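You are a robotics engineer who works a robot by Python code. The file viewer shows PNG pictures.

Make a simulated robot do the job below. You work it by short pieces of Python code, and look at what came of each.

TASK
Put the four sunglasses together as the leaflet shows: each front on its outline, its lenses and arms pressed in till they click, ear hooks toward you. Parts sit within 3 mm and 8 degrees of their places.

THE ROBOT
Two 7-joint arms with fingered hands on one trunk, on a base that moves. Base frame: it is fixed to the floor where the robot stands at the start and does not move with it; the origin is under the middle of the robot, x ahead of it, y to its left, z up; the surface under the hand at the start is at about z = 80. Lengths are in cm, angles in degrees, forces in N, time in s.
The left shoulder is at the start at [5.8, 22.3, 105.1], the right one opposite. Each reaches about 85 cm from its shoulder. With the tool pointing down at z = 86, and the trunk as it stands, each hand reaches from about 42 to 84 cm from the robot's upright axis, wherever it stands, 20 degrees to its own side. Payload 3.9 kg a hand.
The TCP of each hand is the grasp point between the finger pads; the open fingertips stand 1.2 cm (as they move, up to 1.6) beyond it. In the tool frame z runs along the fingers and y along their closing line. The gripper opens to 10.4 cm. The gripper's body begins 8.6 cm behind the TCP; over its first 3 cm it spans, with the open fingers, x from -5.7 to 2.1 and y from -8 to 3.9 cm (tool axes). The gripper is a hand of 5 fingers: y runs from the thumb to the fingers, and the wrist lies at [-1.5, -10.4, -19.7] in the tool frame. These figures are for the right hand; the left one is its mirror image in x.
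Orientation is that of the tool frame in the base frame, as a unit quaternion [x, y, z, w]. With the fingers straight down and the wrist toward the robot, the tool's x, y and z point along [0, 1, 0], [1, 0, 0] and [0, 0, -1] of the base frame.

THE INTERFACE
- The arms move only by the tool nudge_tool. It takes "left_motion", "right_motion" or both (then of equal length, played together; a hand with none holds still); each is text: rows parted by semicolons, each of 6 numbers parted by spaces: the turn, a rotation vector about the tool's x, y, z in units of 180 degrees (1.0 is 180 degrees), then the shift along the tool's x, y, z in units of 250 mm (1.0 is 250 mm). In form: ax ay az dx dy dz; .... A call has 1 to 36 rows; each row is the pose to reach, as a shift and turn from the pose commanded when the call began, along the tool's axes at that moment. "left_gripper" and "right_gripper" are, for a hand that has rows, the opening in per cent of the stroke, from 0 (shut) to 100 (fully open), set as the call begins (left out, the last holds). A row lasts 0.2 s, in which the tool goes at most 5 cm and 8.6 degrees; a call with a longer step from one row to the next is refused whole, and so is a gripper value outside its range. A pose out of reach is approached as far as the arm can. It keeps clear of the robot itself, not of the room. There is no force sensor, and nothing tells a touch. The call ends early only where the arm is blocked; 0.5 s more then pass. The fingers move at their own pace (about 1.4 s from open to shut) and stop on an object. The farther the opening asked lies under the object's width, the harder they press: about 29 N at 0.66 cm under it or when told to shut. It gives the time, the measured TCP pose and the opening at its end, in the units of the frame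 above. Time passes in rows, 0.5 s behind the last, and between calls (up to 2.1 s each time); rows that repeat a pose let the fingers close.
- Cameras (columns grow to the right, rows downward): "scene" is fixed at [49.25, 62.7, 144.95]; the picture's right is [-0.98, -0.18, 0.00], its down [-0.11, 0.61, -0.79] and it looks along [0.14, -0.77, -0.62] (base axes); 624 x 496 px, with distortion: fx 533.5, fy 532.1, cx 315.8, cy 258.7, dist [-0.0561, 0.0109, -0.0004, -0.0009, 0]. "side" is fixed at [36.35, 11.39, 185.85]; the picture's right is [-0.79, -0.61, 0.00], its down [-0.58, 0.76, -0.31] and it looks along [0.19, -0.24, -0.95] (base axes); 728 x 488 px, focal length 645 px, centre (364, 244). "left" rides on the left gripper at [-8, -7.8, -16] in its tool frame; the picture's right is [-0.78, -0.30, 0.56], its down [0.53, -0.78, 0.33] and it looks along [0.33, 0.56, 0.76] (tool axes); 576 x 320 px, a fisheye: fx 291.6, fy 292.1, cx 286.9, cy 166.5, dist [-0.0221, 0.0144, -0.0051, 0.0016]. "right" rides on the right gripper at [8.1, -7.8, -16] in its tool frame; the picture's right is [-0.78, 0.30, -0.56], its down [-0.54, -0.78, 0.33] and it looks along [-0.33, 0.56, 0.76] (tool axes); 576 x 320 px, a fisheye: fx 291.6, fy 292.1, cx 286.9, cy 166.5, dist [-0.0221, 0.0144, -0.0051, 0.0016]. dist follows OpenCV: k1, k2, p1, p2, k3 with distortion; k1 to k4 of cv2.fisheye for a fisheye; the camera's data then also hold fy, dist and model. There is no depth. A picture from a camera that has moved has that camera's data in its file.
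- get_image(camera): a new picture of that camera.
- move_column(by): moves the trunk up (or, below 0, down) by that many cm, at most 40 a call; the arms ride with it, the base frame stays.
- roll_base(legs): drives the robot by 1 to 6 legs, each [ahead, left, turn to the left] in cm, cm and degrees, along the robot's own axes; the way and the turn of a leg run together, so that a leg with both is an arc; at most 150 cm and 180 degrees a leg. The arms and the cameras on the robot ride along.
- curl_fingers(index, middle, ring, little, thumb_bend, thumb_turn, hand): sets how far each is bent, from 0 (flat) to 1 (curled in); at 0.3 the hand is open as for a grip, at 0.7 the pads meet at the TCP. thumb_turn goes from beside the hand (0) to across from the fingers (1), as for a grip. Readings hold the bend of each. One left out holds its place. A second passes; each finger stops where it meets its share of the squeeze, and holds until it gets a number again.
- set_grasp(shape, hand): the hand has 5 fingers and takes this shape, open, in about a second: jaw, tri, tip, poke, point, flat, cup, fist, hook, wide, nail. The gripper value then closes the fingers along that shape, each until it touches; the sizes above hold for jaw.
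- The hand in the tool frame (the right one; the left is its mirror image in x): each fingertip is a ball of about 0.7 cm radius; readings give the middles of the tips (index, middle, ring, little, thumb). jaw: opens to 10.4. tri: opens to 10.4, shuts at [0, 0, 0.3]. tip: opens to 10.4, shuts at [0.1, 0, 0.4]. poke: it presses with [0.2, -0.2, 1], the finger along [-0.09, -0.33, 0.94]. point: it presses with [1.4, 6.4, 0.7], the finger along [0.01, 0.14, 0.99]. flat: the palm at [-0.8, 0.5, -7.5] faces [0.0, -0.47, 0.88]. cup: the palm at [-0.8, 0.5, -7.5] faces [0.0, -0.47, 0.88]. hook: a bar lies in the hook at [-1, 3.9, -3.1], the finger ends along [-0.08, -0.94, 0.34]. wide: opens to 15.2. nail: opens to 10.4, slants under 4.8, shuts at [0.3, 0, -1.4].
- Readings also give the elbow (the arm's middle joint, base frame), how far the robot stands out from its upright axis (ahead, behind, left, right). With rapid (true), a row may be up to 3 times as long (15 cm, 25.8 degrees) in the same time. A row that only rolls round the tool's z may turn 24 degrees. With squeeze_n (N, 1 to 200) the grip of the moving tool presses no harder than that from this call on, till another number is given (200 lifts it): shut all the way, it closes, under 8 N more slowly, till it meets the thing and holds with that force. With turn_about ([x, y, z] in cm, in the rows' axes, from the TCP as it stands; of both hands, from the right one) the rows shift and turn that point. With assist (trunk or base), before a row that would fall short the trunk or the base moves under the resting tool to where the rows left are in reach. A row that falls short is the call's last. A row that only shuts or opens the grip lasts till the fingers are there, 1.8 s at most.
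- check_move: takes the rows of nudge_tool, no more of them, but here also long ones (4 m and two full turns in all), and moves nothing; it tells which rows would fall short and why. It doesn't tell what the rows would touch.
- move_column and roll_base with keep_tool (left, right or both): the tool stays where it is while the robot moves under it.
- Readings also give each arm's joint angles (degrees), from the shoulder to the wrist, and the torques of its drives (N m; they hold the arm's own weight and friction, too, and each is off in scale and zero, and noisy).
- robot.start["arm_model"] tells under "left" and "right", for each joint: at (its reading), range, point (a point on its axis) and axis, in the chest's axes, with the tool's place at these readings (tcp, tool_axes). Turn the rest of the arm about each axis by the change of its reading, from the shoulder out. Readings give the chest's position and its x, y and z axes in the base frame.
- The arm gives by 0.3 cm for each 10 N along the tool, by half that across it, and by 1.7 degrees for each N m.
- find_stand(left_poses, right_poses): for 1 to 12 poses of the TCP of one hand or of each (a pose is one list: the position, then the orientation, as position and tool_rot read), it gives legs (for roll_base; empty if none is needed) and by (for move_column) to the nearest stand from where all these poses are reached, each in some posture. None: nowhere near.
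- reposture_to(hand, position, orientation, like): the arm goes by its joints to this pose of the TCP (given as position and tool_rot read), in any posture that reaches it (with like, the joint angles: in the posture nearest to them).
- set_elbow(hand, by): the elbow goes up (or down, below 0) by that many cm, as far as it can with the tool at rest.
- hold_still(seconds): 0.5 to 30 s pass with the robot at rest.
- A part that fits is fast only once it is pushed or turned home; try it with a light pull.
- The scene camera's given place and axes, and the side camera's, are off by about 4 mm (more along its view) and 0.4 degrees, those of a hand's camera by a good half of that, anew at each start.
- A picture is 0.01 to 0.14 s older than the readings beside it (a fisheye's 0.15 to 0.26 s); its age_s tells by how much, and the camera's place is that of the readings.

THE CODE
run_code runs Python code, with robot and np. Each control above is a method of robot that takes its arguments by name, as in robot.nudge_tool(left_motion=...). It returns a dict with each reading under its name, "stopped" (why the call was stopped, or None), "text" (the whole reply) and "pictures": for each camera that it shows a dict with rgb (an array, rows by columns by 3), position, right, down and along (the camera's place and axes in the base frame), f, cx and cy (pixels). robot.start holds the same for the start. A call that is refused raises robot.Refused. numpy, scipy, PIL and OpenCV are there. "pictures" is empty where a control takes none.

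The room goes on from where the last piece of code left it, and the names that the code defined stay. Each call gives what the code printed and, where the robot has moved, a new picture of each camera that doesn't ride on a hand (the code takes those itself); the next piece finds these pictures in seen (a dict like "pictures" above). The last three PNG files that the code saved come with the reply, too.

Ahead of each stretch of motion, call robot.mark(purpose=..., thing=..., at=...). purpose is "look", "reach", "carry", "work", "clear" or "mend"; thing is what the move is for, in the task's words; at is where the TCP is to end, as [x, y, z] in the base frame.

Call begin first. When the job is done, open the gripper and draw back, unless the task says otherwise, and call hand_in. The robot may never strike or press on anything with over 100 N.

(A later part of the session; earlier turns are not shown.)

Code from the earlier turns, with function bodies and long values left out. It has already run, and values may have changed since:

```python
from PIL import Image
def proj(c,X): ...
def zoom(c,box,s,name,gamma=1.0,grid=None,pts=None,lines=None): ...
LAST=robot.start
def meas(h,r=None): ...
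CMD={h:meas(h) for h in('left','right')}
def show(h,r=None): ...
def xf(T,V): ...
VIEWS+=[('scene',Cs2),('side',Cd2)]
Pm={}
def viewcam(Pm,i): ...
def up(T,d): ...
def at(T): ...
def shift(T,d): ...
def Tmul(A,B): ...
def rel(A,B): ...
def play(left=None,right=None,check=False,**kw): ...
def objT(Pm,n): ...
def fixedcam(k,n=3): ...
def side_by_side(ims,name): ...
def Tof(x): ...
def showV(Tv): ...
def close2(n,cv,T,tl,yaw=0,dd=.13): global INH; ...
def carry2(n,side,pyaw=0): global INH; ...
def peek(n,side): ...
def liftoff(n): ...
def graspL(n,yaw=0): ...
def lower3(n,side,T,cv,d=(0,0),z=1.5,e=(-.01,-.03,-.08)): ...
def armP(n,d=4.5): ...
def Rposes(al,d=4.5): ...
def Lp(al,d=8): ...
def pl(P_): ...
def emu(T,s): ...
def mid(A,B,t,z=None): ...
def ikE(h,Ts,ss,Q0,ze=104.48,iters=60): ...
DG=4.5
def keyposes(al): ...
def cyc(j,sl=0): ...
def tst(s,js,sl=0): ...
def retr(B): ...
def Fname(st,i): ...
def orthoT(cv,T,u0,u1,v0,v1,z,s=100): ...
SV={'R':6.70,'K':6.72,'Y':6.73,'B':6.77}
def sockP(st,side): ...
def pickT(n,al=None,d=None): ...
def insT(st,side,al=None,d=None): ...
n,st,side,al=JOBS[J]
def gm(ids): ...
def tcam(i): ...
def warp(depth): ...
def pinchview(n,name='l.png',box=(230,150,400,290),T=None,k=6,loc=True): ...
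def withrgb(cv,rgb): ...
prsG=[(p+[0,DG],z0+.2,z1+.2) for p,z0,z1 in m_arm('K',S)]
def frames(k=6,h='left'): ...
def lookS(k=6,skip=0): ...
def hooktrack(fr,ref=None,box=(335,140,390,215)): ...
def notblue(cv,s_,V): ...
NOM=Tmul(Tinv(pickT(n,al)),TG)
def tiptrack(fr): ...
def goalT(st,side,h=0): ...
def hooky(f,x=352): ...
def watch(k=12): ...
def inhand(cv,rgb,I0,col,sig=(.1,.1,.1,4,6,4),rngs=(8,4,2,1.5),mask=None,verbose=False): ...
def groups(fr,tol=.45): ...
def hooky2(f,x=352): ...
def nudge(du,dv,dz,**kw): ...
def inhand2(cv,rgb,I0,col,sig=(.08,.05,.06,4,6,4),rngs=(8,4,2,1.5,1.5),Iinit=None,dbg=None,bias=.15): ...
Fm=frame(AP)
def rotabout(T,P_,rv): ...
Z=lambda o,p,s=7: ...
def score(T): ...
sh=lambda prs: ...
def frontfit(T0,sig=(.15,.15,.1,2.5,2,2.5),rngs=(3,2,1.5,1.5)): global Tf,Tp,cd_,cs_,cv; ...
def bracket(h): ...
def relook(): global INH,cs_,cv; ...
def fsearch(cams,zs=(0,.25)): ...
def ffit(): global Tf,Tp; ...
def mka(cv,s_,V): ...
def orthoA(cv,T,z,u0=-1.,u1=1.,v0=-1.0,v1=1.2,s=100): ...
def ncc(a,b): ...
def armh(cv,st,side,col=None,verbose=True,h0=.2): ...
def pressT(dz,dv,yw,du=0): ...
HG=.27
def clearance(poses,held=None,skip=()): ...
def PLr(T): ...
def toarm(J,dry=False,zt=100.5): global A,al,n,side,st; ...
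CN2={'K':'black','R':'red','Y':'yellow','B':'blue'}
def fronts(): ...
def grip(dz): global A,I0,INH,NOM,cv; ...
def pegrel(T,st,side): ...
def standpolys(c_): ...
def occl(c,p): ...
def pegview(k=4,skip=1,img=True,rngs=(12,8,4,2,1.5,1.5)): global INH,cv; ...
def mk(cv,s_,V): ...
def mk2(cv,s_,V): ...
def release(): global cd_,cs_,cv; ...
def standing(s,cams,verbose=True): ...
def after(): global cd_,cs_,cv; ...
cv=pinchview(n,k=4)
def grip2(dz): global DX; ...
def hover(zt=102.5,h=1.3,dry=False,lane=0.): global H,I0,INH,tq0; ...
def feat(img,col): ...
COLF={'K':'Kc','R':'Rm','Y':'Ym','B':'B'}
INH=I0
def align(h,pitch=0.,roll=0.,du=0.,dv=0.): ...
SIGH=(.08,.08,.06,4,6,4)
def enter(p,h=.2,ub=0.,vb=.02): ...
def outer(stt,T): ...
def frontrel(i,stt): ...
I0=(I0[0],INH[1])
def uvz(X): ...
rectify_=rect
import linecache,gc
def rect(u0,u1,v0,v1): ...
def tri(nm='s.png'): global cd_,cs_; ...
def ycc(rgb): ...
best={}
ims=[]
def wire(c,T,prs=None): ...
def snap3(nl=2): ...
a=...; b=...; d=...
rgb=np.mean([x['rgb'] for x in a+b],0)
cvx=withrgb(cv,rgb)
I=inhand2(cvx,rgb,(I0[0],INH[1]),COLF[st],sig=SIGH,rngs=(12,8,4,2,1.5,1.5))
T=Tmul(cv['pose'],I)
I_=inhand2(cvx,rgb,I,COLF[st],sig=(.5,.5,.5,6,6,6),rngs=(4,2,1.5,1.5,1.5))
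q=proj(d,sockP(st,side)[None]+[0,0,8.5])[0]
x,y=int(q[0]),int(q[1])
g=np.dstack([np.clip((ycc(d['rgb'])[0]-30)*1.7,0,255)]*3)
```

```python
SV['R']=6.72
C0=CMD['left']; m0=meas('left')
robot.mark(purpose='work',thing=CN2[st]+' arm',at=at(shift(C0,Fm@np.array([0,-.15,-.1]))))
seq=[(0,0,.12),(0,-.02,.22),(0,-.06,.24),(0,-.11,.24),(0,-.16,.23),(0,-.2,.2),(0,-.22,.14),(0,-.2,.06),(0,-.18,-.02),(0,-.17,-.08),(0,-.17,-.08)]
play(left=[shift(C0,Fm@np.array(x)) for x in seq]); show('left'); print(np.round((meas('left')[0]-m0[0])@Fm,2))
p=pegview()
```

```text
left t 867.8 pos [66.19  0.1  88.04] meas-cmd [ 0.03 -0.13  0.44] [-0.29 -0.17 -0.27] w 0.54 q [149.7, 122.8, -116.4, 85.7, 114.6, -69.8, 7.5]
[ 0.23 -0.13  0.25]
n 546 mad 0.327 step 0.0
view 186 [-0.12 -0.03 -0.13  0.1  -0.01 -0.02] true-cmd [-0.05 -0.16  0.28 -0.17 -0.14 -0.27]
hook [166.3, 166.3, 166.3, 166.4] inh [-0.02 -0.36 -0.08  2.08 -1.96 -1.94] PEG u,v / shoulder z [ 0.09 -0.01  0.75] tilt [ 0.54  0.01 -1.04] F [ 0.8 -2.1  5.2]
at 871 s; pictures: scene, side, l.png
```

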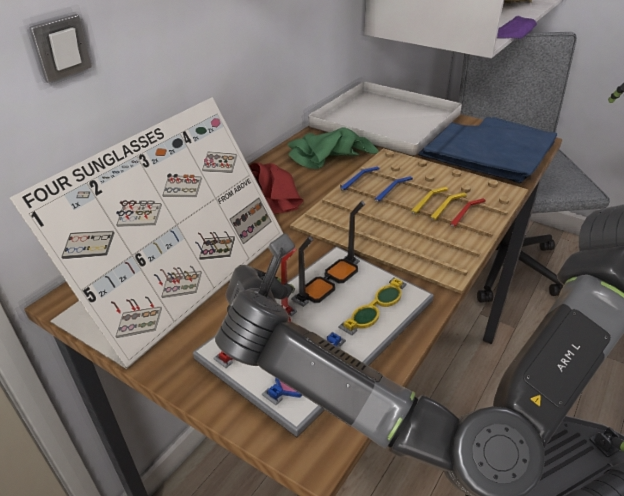

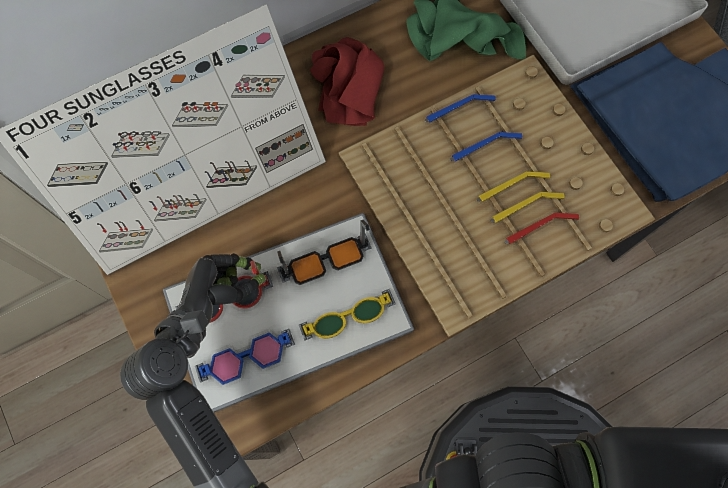

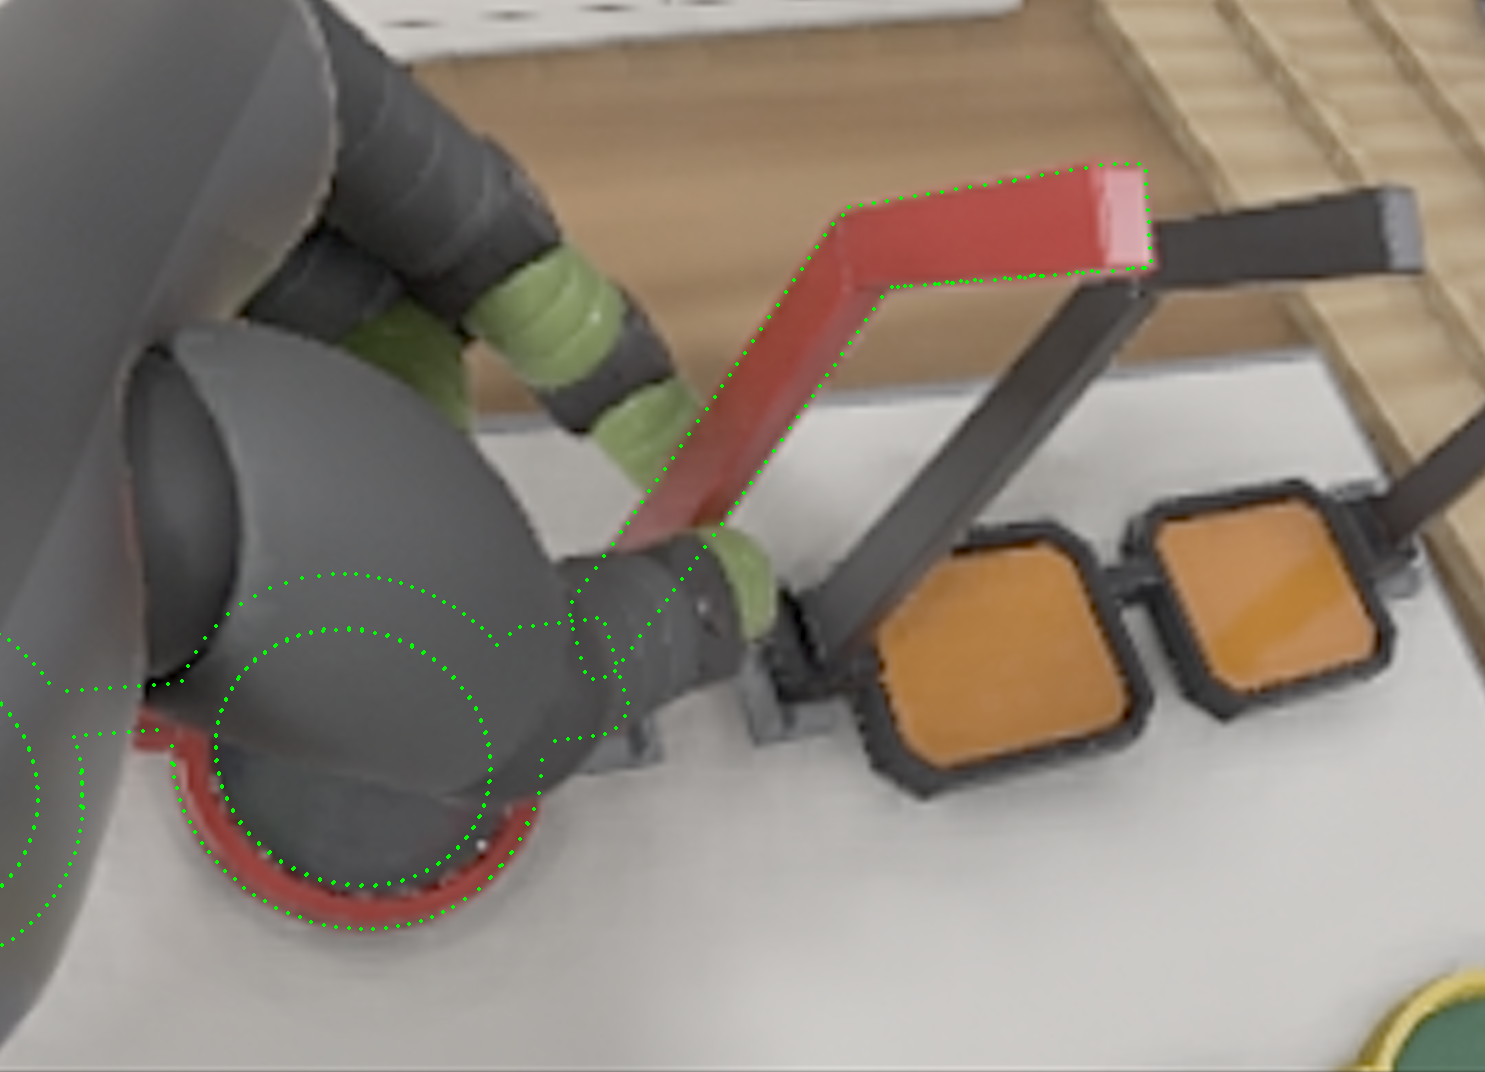

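```python
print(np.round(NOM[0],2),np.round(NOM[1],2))
for i in range(138,len(VIEWS)):
    c=VIEWS[i][1]
    if 'held' in c and ('v',i,0) in Pm:
        t=c['tips'][[0,4]]; a=(t-NOM[0])@NOM[1]; print(i,np.round(a[0],2),np.round(a[1],2),'mid',np.round(a.mean(0),2),'gap',round(np.linalg.norm(a[0]-a[1]),2),np.round(PLr(c['cmd']),2))
for k in list(linecache.cache):
    if k.startswith('code'):
        L=linecache.cache[k][2]
        for j,l in enumerate(L):
            if l.startswith(('def inhand2(','def fitobj(','def edges(','def feat(','def sil_samples(','def m_arm(','def findedge(','def rel(')): 
                e=j+1
                while e<len(L) and L[e].startswith((' ','\t')): e+=1
                print('#',k); print(''.join(L[j:e]))
```

```text
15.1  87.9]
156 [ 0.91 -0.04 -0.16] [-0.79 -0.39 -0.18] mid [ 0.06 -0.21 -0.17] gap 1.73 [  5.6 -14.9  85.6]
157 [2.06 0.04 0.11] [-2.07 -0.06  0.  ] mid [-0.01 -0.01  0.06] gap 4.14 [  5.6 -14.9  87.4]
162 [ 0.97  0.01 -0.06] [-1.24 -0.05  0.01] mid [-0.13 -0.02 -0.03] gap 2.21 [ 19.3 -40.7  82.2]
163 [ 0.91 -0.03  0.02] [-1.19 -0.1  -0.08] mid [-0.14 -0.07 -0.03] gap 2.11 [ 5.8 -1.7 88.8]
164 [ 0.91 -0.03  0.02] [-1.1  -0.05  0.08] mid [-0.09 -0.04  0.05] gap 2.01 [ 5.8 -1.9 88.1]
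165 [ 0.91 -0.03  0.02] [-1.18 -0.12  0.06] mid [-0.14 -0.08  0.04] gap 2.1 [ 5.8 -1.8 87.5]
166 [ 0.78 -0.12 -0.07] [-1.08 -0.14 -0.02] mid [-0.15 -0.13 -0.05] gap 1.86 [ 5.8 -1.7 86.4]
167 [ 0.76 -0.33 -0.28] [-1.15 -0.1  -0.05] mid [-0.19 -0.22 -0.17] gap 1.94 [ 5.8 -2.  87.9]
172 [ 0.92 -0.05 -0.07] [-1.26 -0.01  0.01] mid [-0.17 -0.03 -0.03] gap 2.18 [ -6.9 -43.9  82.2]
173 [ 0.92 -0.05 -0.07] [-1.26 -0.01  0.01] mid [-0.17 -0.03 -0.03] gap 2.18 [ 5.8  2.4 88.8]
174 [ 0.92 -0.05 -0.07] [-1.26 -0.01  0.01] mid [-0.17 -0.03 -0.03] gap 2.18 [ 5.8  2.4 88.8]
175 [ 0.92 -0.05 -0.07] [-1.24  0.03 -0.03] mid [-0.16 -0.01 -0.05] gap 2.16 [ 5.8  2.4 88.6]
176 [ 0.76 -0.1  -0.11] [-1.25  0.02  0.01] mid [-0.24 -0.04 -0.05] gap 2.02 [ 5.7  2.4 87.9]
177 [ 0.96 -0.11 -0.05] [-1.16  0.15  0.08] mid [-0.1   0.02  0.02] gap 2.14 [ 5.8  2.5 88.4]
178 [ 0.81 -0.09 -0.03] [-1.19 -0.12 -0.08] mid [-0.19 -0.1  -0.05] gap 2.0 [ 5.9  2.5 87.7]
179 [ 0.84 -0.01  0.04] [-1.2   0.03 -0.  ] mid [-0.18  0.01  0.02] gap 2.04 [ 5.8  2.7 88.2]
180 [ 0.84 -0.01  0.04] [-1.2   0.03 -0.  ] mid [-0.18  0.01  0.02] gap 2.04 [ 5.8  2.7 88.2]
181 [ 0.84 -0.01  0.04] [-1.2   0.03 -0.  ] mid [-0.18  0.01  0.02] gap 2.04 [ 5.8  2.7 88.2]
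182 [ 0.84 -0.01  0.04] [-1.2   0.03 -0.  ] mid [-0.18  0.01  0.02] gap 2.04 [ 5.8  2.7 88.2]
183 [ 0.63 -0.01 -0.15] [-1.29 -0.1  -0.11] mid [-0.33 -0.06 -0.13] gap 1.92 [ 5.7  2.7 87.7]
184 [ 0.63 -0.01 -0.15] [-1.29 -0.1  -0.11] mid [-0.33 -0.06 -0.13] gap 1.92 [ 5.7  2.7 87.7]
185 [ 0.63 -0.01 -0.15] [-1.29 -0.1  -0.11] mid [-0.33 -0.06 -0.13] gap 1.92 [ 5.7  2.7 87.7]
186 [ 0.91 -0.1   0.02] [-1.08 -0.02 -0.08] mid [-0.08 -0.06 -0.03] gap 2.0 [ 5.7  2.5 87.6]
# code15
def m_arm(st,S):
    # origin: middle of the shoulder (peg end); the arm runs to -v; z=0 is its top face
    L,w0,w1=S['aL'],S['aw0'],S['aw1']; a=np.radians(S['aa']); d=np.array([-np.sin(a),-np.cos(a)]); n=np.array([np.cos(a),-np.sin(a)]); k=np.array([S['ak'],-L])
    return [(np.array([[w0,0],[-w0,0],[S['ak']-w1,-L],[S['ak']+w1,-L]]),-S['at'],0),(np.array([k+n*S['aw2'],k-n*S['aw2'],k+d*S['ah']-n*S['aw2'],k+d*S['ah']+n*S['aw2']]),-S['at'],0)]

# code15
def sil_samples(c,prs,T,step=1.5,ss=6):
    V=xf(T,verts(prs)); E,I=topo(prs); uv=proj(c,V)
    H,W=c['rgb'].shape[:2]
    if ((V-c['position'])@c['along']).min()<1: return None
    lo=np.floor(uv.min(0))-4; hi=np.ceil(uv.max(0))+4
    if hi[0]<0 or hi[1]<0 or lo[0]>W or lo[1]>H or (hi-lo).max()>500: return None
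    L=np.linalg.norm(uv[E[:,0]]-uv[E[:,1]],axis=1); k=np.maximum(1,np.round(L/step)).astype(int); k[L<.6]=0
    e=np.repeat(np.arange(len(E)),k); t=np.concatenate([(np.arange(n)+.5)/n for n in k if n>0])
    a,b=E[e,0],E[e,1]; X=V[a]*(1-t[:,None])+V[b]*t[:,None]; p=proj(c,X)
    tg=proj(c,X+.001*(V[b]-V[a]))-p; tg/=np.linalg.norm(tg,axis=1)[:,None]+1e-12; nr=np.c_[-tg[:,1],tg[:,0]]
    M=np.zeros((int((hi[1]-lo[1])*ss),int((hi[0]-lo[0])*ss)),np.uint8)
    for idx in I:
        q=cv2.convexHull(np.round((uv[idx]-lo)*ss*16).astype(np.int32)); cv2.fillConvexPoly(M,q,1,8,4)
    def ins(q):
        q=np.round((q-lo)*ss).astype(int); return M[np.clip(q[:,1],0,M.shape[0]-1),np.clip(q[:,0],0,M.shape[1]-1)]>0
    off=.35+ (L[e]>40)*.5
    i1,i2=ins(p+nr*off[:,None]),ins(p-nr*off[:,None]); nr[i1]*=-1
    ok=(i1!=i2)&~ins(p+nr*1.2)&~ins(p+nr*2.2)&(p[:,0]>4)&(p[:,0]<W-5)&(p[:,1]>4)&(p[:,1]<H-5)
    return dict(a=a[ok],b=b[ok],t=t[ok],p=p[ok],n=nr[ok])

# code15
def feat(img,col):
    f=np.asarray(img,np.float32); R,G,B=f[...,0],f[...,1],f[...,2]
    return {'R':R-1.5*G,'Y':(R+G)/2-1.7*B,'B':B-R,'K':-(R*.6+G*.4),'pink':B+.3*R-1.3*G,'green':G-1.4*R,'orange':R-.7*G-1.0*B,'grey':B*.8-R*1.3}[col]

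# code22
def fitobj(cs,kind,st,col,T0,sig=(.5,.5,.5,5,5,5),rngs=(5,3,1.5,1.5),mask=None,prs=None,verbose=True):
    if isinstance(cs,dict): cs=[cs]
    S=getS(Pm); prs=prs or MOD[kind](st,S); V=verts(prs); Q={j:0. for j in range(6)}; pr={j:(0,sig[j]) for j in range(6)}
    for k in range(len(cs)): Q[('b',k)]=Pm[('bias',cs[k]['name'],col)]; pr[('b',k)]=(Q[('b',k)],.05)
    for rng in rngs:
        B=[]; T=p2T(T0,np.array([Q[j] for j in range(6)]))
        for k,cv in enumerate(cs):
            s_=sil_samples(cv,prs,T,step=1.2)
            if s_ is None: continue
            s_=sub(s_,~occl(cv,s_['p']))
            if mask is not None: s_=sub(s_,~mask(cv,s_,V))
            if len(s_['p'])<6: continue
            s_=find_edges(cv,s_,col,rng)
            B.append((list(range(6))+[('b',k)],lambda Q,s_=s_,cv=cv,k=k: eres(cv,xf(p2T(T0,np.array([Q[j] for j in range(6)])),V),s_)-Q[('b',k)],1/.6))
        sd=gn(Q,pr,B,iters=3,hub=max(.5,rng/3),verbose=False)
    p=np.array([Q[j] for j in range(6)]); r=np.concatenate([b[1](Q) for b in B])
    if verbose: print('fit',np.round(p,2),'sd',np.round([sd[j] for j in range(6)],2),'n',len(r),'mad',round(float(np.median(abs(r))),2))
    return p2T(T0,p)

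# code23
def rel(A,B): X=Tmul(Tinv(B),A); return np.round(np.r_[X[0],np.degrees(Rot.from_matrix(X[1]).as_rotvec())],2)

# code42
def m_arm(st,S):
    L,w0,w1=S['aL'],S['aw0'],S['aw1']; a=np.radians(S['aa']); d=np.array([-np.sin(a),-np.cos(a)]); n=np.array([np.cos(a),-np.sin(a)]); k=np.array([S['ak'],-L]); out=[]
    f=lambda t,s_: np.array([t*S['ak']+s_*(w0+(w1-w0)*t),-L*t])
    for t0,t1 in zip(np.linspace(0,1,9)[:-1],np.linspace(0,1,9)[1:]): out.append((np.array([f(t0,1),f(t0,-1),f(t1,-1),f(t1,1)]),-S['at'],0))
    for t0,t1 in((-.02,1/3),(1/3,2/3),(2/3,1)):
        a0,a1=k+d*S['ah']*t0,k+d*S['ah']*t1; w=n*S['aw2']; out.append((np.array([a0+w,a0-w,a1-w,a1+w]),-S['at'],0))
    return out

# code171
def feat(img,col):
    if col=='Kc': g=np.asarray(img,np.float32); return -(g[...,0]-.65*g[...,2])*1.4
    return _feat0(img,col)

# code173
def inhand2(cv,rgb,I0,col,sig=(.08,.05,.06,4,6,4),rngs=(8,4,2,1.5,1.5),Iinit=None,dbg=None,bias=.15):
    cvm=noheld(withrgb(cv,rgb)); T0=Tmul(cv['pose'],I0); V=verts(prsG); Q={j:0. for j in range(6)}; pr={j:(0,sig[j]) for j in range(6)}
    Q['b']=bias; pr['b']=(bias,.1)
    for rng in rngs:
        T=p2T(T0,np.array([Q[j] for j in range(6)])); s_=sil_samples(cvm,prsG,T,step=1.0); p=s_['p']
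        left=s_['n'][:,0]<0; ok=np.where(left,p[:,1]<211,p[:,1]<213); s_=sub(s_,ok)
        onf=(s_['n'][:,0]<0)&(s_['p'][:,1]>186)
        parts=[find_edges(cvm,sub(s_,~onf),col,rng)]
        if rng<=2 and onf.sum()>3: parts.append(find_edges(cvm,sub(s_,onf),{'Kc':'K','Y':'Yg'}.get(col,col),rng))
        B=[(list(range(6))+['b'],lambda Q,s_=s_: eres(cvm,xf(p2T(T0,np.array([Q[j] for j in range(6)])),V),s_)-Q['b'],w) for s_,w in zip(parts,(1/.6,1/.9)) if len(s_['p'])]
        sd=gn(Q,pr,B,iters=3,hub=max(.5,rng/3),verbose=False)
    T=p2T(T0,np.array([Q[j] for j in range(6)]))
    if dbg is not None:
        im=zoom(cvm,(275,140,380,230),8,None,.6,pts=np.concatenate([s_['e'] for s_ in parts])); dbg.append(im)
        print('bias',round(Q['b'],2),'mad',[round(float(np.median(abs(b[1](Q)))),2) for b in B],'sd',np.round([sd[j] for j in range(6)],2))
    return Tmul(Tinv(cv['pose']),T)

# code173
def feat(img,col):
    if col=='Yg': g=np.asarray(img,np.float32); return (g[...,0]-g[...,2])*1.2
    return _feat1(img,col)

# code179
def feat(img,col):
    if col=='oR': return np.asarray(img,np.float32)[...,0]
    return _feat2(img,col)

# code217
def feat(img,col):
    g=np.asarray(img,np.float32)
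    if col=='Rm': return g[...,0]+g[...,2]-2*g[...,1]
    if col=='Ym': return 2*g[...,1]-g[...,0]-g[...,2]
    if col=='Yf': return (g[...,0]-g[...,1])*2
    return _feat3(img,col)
at 871 s; pictures: none, as the robot has not moved
```

```python
def est(i,stt,sd,x0,z0,y0=-.2,sig=(.02,.12,.02,4,6,4),Iini=None):
    c=viewcam(Pm,i); c0=VIEWS[i][1]; Ii=Iini or c0['held'][0][1]; I0_=(Tmul(NOM,(np.array([x0,y0,z0]),np.eye(3)))[0],Ii[1])
    I=inhand2(c,c['rgb'],I0_,COLF[stt],sig=sig,rngs=(12,8,4,2,1.5,1.5,1.5)); I=inhand2(c,c['rgb'],(I0_[0],I[1]),COLF[stt],sig=sig,rngs=(8,4,2,1.5,1.5,1.5)); T=Tmul(c['pose'],I)
    F=objT(Pm,Fname(stt,i)); X=xf(T,np.array([[0,DG+.45,0],[0,DG,0]])); r=(X-xf(F,np.array([.61,sd*SV[stt],.94])))@F[1]
    return np.round([r[0,0],r[0,1],r[1,2]],2),rel(I,NOM)
for i in range(138,len(VIEWS)):
    c=VIEWS[i][1]
    if 'held' in c and ('v',i,0) in Pm:
        u,v,z=PLr(c['cmd'])
        if v<-20: continue
        stt,sd=('K',-1) if v<-10 else ('K',1) if v<0 else ('R',-1)
        t=c['tips'][[0,4]]; a=(t-NOM[0])@NOM[1]
        try: print(i,stt,sd,np.round([u,v,z],2),*est(i,stt,sd,-.12,-.03),np.round(a.mean(0),2))
        except Exception as e: print(i,'err',e)
```

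```text
140 K -1 [  5.7 -15.1  89.2] [0.   0.12 1.67] [-0.13 -0.16 -0.05 -1.11 -2.98  0.38] [-0.02 -0.1  -0.08]
141 K -1 [  5.7 -15.1  88.2] [-0.15 -0.04  0.68] [-0.13 -0.24 -0.05 -2.18 -2.92  0.15] [ 0.02 -0.06 -0.03]
142 K -1 [  5.7 -15.1  87.6] [-0.13  0.02  0.34] [-0.17 -0.29 -0.1  -1.11 -1.37 -0.28] [ 0.02 -0.16 -0.11]
143 K -1 [  5.8 -14.9  87.1] [-0.1   0.13  0.32] [-0.14 -0.36 -0.06 -1.72  6.41 -0.27] [ 0.05 -0.11 -0.02]
144 K -1 [  5.8 -15.3  87.7] [-0.12  0.06  0.44] [-0.14 -0.27 -0.05 -2.6  -4.13 -0.81] [-0.07 -0.13 -0.04]
145 K -1 [  5.8 -15.   87.6] [-0.08  0.2   0.41] [-0.15 -0.25 -0.07 -0.15  3.41 -0.79] [-0.03 -0.07 -0.01]
146 K -1 [  5.8 -14.8  87.8] [-0.13  0.48  0.41] [-0.14 -0.19 -0.06 -0.36 -0.73  0.83] [-0.   -0.11 -0.03]
147 K -1 [  5.7 -15.2  87.8] [-0.14  0.28  0.47] [-0.13 -0.21 -0.06  1.96 -3.83  0.36] [ 0.03 -0.09 -0.07]
148 K -1 [  5.7 -15.3  88.1] [-0.12 -0.09  0.58] [-0.13 -0.14 -0.04  1.27 -3.26  0.44] [ 0.03 -0.09 -0.07]
149 K -1 [  5.7 -15.   87.9] [-0.15  0.07  0.38] [-0.13 -0.13 -0.05  2.2  -3.69  1.56] [ 0.03 -0.09 -0.07]
150 K -1 [  5.6 -14.7  87. ] [-0.28  0.2   0.36] [-0.12 -0.38 -0.07  2.95  0.61  1.03] [ 0.05 -0.23 -0.11]
151 K -1 [  5.5 -14.6  86.3] [-0.31  0.34  0.31] [-0.13 -0.61 -0.1   3.9   3.36  1.67] [ 0.11 -0.15 -0.09]
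152 K -1 [  5.6 -14.9  87.7] [-0.29  0.25  0.43] [-0.11 -0.38 -0.06  2.44 -2.72  0.51] [ 0.09 -0.13 -0.08]
155 K -1 [  5.6 -15.1  87.9] [-0.15  0.07  0.45] [-0.13 -0.25 -0.04 -3.03 -2.24 -0.89] [-0.08 -0.01  0.02]
156 K -1 [  5.6 -14.9  85.6] [-0.22  0.25  0.27] [-0.18 -0.76 -0.17  1.62  7.61  1.55] [ 0.06 -0.21 -0.17]
157 K -1 [  5.6 -14.9  87.4] [-0.21  0.24  0.35] [-0.17 -0.56 -0.11 -1.1   1.49 -0.09] [-0.01 -0.01  0.06]
163 K 1 [ 5.8 -1.7 88.8] [-0.04  0.2   1.35] [-0.12 -0.09 -0.03 -2.14 -1.25  0.48] [-0.14 -0.07 -0.03]
164 K 1 [ 5.8 -1.9 88.1] [-0.03 -0.1   0.68] [-0.11 -0.14 -0.02 -1.27 -1.32  0.84] [-0.09 -0.04  0.05]
165 K 1 [ 5.8 -1.8 87.5] [ 0.03 -0.09  0.31] [-0.13 -0.25 -0.04 -2.81 -2.1   0.45] [-0.14 -0.08  0.04]
166 K 1 [ 5.8 -1.7 86.4] [-0.12 -0.03 -0.02] [-0.13 -0.29 -0.06 -2.24  0.28  2.54] [-0.15 -0.13 -0.05]
167 K 1 [ 5.8 -2.  87.9] [ 0.06 -0.16  0.32] [-0.12 -0.09 -0.02 -3.29 -2.35 -0.8 ] [-0.19 -0.22 -0.17]
173 R -1 [ 5.8  2.4 88.8] [0.23 0.04 1.05] [-0.11 -0.07 -0.    0.16 -0.81 -2.3 ] [-0.17 -0.03 -0.03]
174 R -1 [ 5.8  2.4 88.8] [0.22 0.07 1.06] [-0.11 -0.06 -0.    0.2  -0.75 -2.28] [-0.17 -0.03 -0.03]
175 R -1 [ 5.8  2.4 88.6] [ 0.11 -0.06  0.92] [-0.12 -0.07 -0.01  0.14 -0.14 -2.47] [-0.16 -0.01 -0.05]
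176 R -1 [ 5.7  2.4 87.9] [-0.18 -0.1   0.77] [-0.15 -0.21 -0.06  1.21 -2.95 -0.98] [-0.24 -0.04 -0.05]
177 R -1 [ 5.8  2.5 88.4] [-0.03 -0.02  1.01] [-0.14 -0.19 -0.04  0.76 -0.11 -1.82] [-0.1   0.02  0.02]
178 R -1 [ 5.9  2.5 87.7] [0.03 0.03 0.8 ] [-0.14 -0.34 -0.06  1.   -2.05 -0.93] [-0.19 -0.1  -0.05]
179 R -1 [ 5.8  2.7 88.2] [0.13 0.02 0.84] [-0.14 -0.28 -0.03  0.01  2.57 -3.42] [-0.18  0.01  0.02]
180 R -1 [ 5.8  2.7 88.2] [0.11 0.05 0.84] [-0.15 -0.29 -0.05  0.47  1.67 -3.14] [-0.18  0.01  0.02]
181 R -1 [ 5.8  2.7 88.2] [0.1  0.1  0.88] [-0.14 -0.26 -0.05  0.27  1.52 -2.41] [-0.18  0.01  0.02]
182 R -1 [ 5.8  2.7 88.2] [0.05 0.05 0.83] [-0.14 -0.27 -0.05  0.22  1.61 -2.43] [-0.18  0.01  0.02]
183 R -1 [ 5.7  2.7 87.7] [0.02 0.19 0.52] [-0.18 -0.16 -0.08  1.79 -4.07 -3.91] [-0.33 -0.06 -0.13]
184 R -1 [ 5.7  2.7 87.7] [0.03 0.11 0.63] [-0.17 -0.25 -0.06  0.76 -2.81 -3.97] [-0.33 -0.06 -0.13]
185 R -1 [ 5.7  2.7 87.7] [-0.01  0.08  0.78] [-0.1  -0.4   0.01 -0.55 -0.85 -2.55] [-0.33 -0.06 -0.13]
186 R -1 [ 5.7  2.5 87.6] [0.01 0.02 0.88] [-0.1  -0.48 -0.02  1.65 -1.79 -2.04] [-0.08 -0.06 -0.03]
at 871 s; pictures: none, as the robot has not moved
```

```python
C0=CMD['left']
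robot.mark(purpose='mend',thing=CN2[st]+' arm',at=at(up(C0,.62)))
play(left=[shift(C0,Fm@np.array(x)) for x in [(0,0,.2),(0,0,.42),(-.02,.02,.58),(-.04,.04,.62),(-.04,.04,.62),(-.04,.04,.62)]]); show('left')
I0=Tmul(NOM,(np.array([-.13,-.3,-.04]),np.eye(3))); SIGH=(.06,.06,.03,4,6,4)
p=pegview(); print(np.round(((np.array(LAST['left_fingertips'])[[0,4]]-NOM[0])@NOM[1]).mean(0),2))
```

```text
left t 872.7 pos [66.19  0.27 88.26] meas-cmd [ 0.05 -0.01  0.04] [ 0.07  0.22 -0.25] w 0.49 q [149.2, 122.6, -115.7, 85.8, 114.5, -70.2, 7.9]
n 551 mad 0.375 step 0.001
view 187 [ 0.01 -0.04 -0.1   0.07 -0.05 -0.04] true-cmd [-0.   -0.11 -0.14  0.08  0.13 -0.26]
hook [184.1, 170.3, 170.3, 170.3] inh [-0.1  -0.3  -0.02  1.28  0.76 -2.76] PEG u,v / shoulder z [0.02 0.1  0.89] tilt [-0.22  2.69 -1.51] F [ 0.4 -0.8 -1.1]
[-0.14  0.04  0.09]
at 876 s; pictures: scene, side, l.png
```

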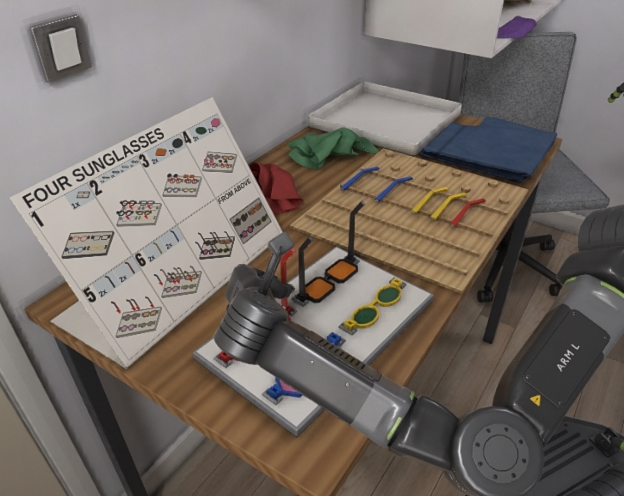

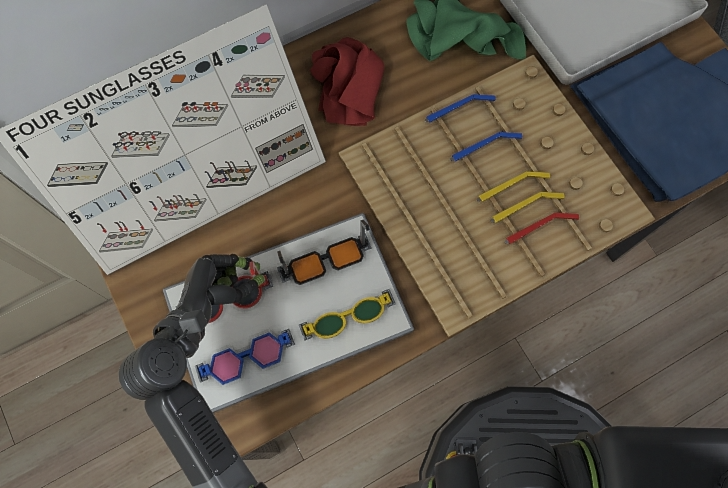

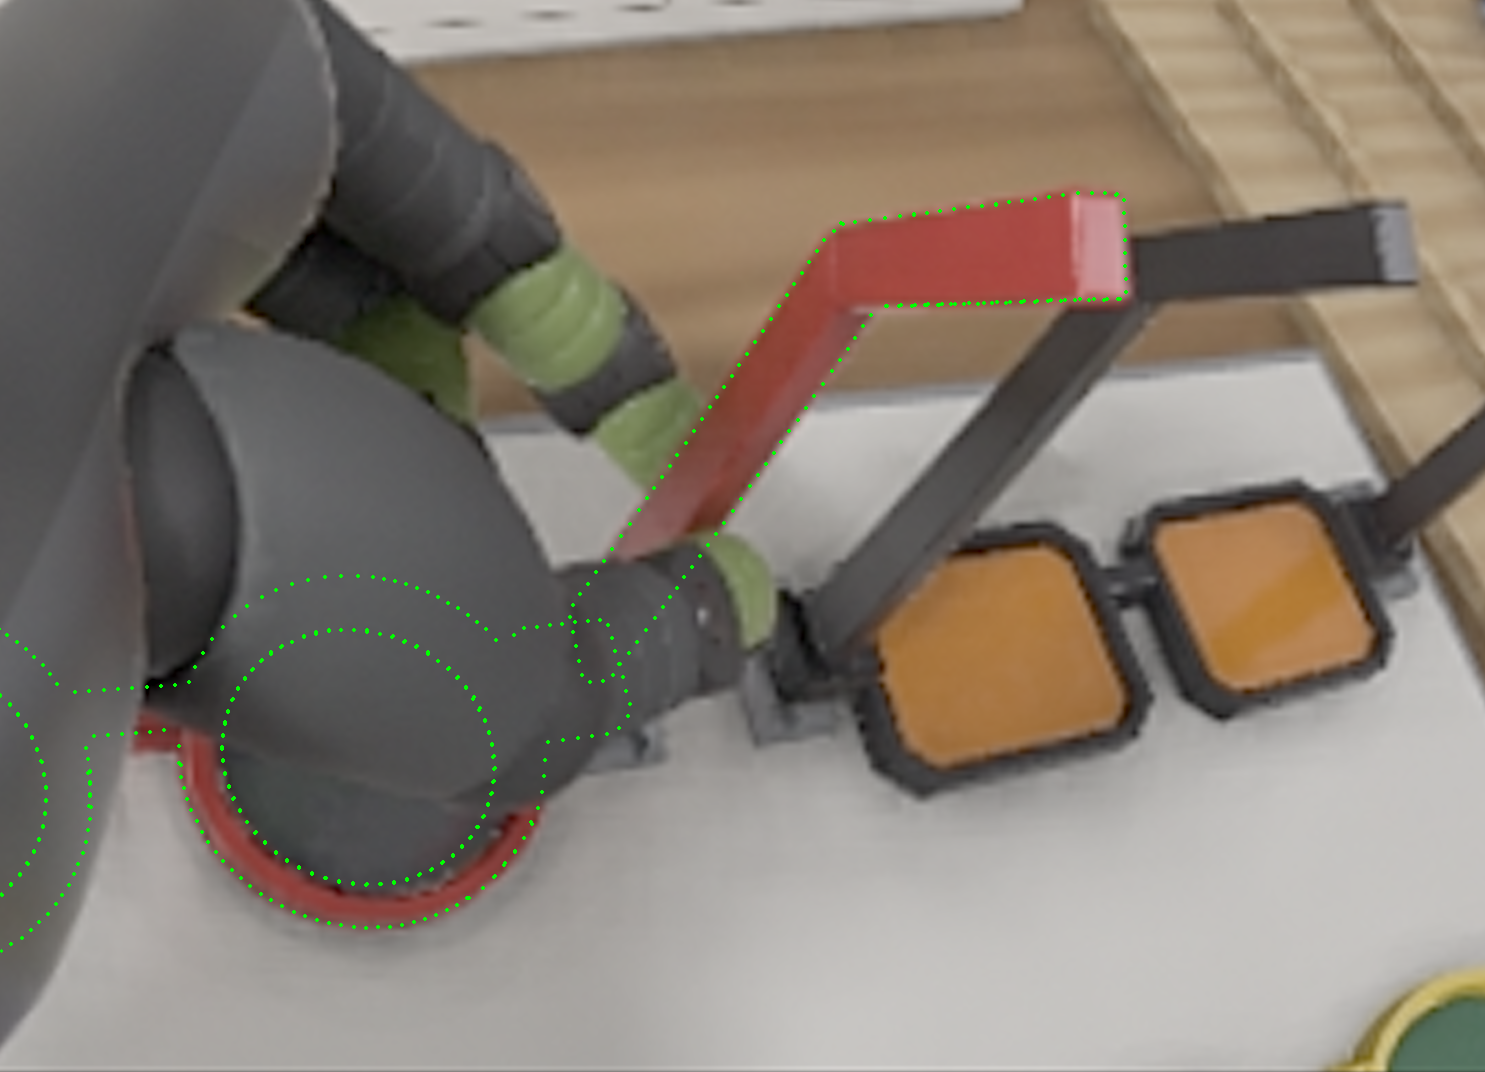

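```python
def enter2(p,h=.2,ub=-.05,vb=-.05,amp=.11,z0=.82,z1=.5,nr=9):
    ref=hooky2(cv)
    for k in range(8):
        a,b=[hooky2(x) for x in frames(2)]
        if abs(a-b)<.3 and abs(b-ref)<3.5: break
    print('hook',round(ref,1),round(b,1),k)
    robot.mark(purpose='work',thing=CN2[st]+' arm',at=at(up(CMD['left'],HG-p[2])))
    C0=CMD['left']; du,dv=ub-p[0]-(b-ref)*.024,vb-p[1]; zs=max(min(p[2],z0+.06),(p[2]+z0)/2)
    seq=[(du*.8,dv*.8,(p[2]+zs)/2),(du,dv,zs)]
    for k in range(nr):
        w=-amp*np.sin(2*np.pi*(k+1)/6); seq.append((du-.4*w,dv+w,z0+(z1-z0)*k/(nr-1)))
    seq+=[(du,dv,z1+(h-z1)*f) for f in(.3,.65,1,1)]
    play(left=[shift(C0,Fm@np.array([x,y,z-p[2]])) for x,y,z in seq]); show('left')
enter2(p); p=pegview()
```

```text
hook 170.3 170.3 0
left t 882.0 pos [66.04  0.11 87.87] meas-cmd [ 0.03 -0.08  0.34] [-0.16 -0.1  -0.23] w 0.51 q [150.8, 123.3, -116.7, 85.5, 113.7, -70.4, 7.5]
n 540 mad 0.332 step 0.001
view 188 [ 0.03 -0.07 -0.11  0.05 -0.01 -0.04] true-cmd [ 0.09 -0.06  0.29 -0.12 -0.14 -0.26]
hook [166.8, 166.8, 166.8, 167.0] inh [-0.12 -0.43 -0.07  1.14 -2.1  -1.89] PEG u,v / shoulder z [-0.06 -0.02  0.77] tilt [-0.35 -0.15 -0.93] F [-0.  -0.   6.4]
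at 885 s; pictures: scene, side, l.png
```

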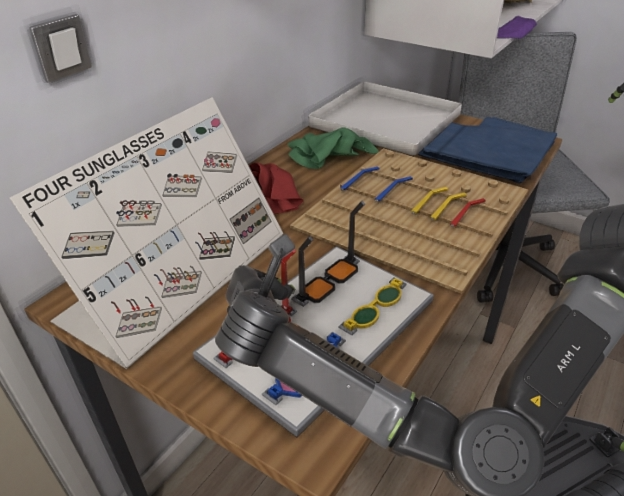

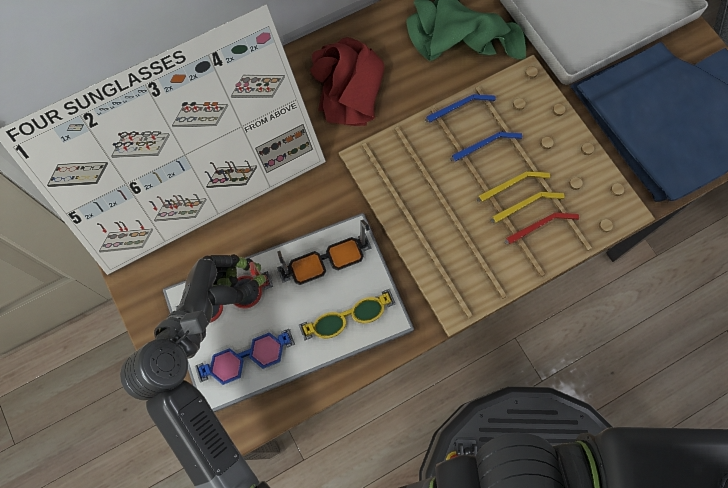

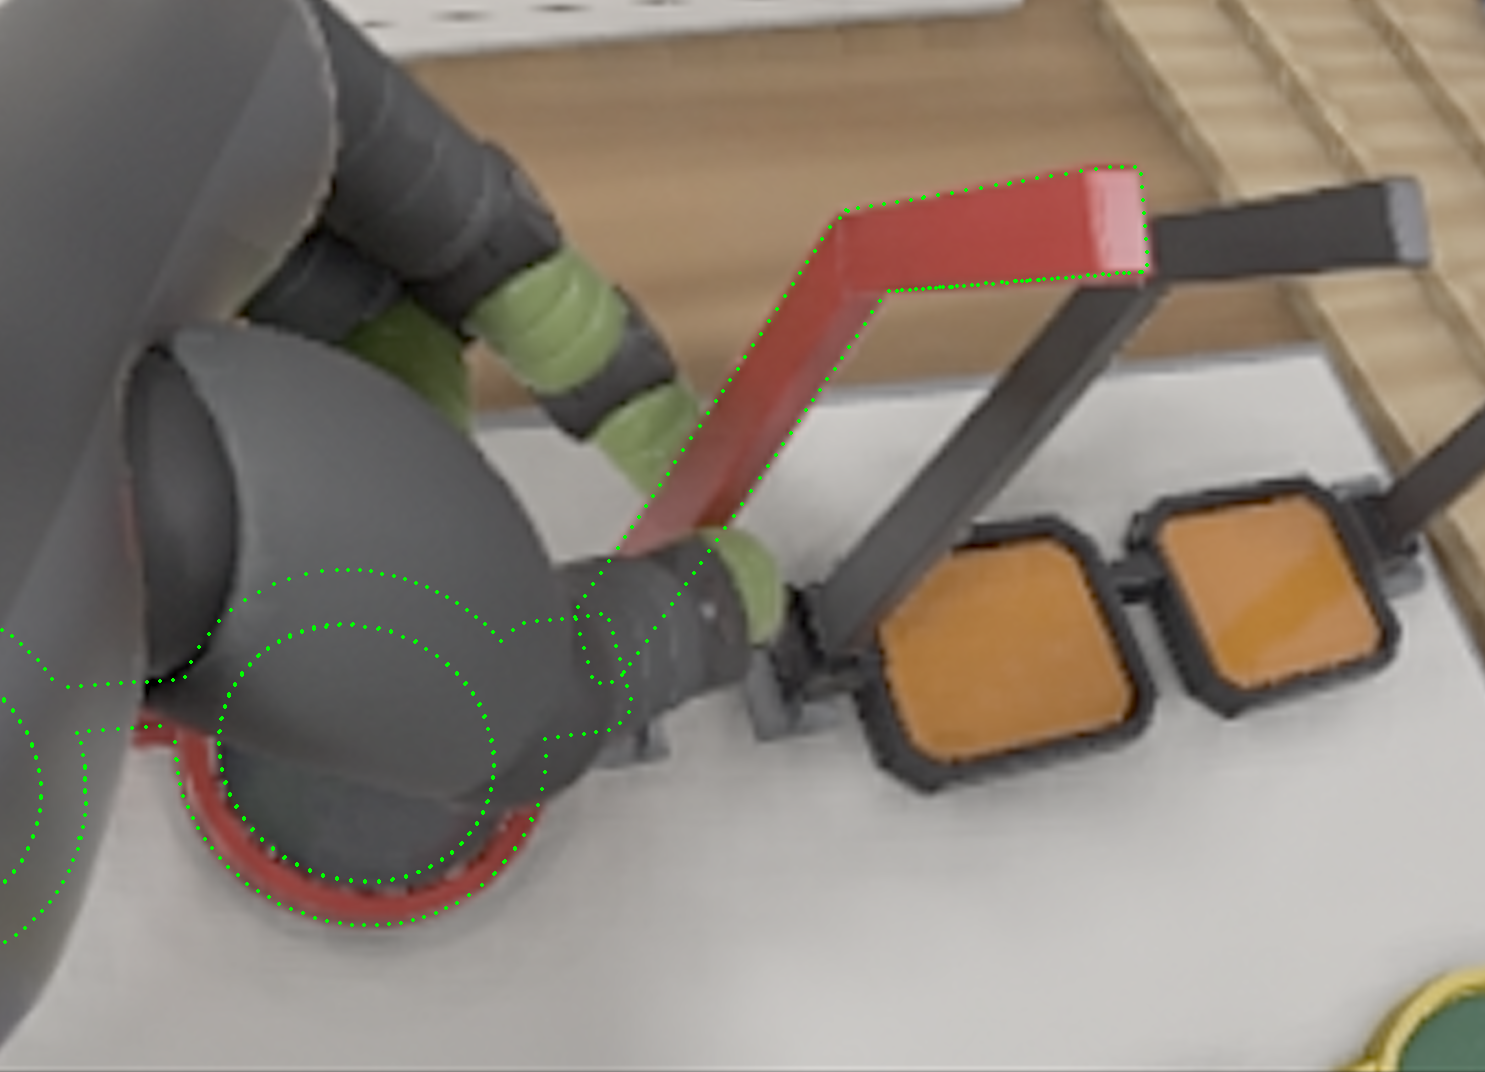

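```python
CB=CMD['left']; AX=Tmul(cv['pose'],INH)[0]
robot.mark(purpose='work',thing=CN2[st]+' arm',at=at(up(CB,-.1)))
play(left=[pressT(*x) for x in [(.1,.02,.4),(.2,.05,.8),(.3,.07,1.1),(.38,.09,1.4),(.38,.09,1.4)]],squeeze_n=14); show('left')
SIGH=(.08,.1,.05,4,6,4); p=pegview()
```

```text
left t 886.8 pos [66.07  0.24 87.82] meas-cmd [ 0.03 -0.03  0.67] [-0.58 -0.18 -0.15] w 0.48 q [150.3, 124.1, -116.5, 86.6, 113.1, -69.0, 8.6]
n 522 mad 0.292 step 0.001
view 189 [-0.06 -0.09 -0.09  0.08 -0.02 -0.05] true-cmd [ 0.04 -0.13  0.55 -0.45 -0.19 -0.2 ]
hook [167.6, 167.7, 167.8, 167.3] inh [-0.17 -0.56 -0.06  1.37 -1.86 -2.47] PEG u,v / shoulder z [-0.05  0.01  0.77] tilt [-0.38 -1.39 -1.73] F [ 0.9 -1.2 11.9]
at 890 s; pictures: scene, side, l.png
```

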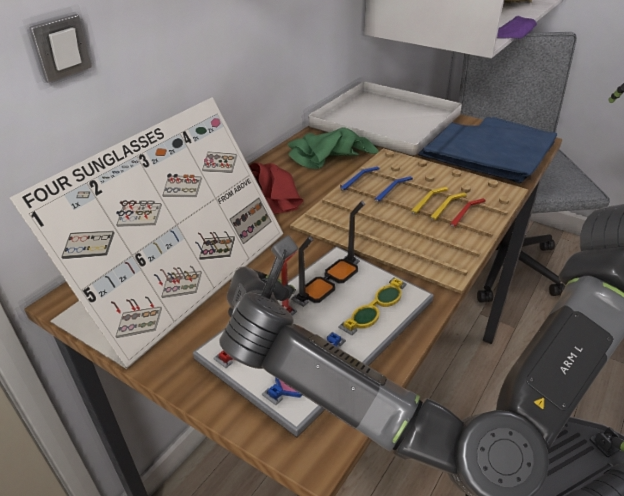

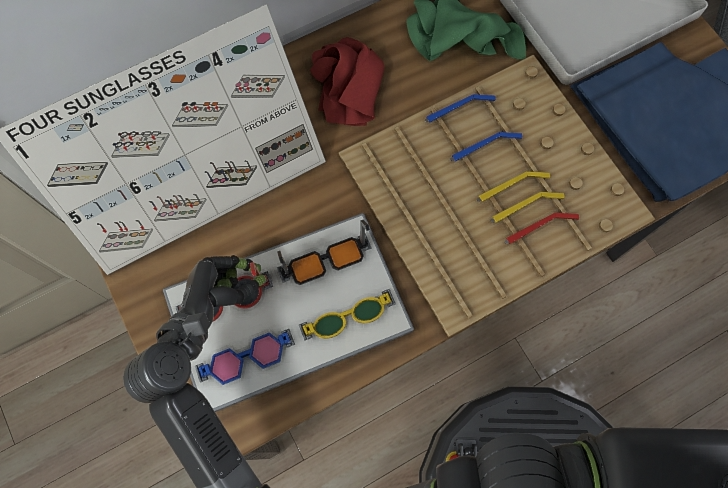

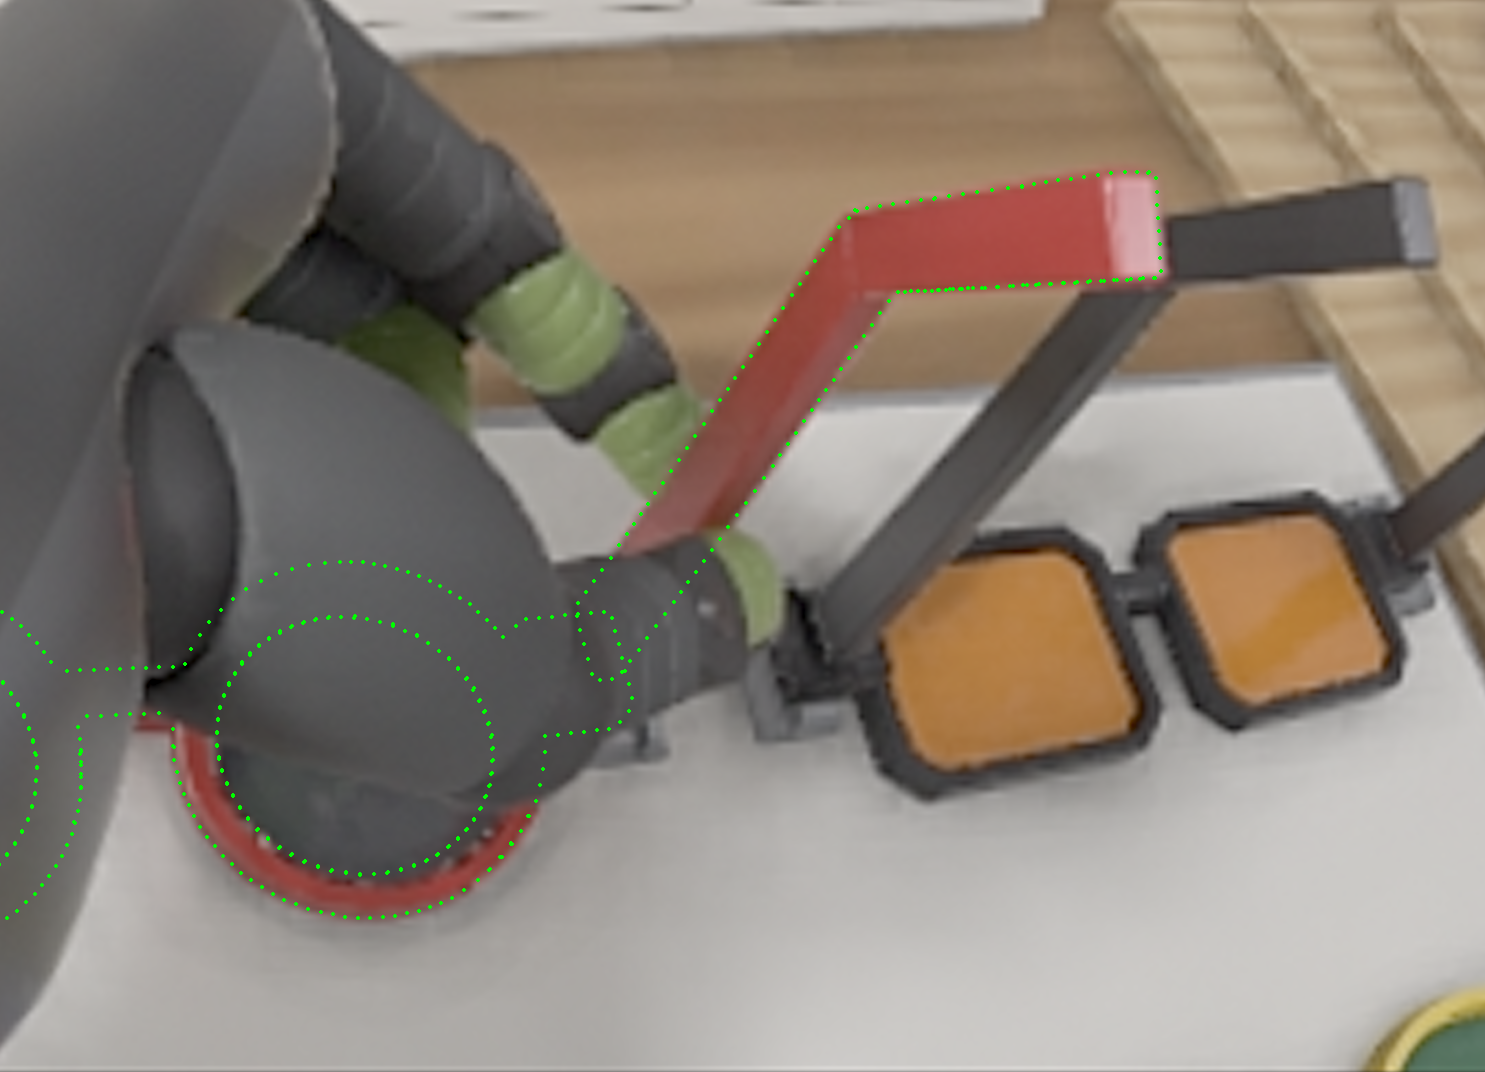

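```python
cs_=fixedcam('scene',6); T=Tmul(cv['pose'],INH); F=objT(Pm,'F'+st)
def blockwire(c,stt,sd):
    F=objT(Pm,'F'+stt); L=[]
    top=np.array([[.6-.78,sd*5.9],[.6+.78,sd*5.9],[.6+.78,sd*7.35],[.6-.78,sd*7.35],[.6-.78,sd*5.9]])
    L.append(proj(c,xf(F,np.c_[top,np.full(5,.94)])))
    h=np.array([[-.34,-.21],[.34,-.21],[.34,.21],[-.34,.21],[-.34,-.21]])+[.61,sd*SV[stt]]
    L.append(proj(c,xf(F,np.c_[h,np.full(5,.94)])))
    for q in top[:4]: L.append(proj(c,xf(F,np.array([[*q,.94],[*q,0]]))))
    return L
def pegwire(c,T):
    L=[]
    for y,a,b in((DG+.08,.575,.25),(DG+.08,.29,.16),(DG+.68,.15,.07)):
        L.append(proj(c,xf(T,np.array([[-a,y,-b],[a,y,-b],[a,y,b],[-a,y,b],[-a,y,-b]]))))
    return L
q=proj(cs_,sockP(st,side)[None])[0]; x,y=int(q[0]),int(q[1]); box=(x-10,y-14,x+12,y+12); g=np.dstack([np.clip((ycc(cs_['rgb'])[0]-15)*2.0,0,255)]*3)
side_by_side([zoom(g,box,22,None,1,lines=blockwire(cs_,st,side)+pegwire(cs_,T)),zoom(g,box,22,None,1),zoom(cs_,box,22,None,.7)],'s.png')
ims=[]
for s_ in (('K',1),('K',-1)):
    q=proj(cs_,sockP(*s_)[None])[0]; x,y=int(q[0]),int(q[1]); box=(x-8,y-14,x+8,y+12); g=np.dstack([np.clip((ycc(cs_['rgb'])[0]-5)*2.6,0,255)]*3)
    ims+=[zoom(g,box,22,None,1,lines=blockwire(cs_,*s_)+pegwire(cs_,up(goalT(*s_),HG))),zoom(g,box,22,None,1)]
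side_by_side(ims,'d.png')
```

```text
at 894 s; pictures: s.png, d.png
```

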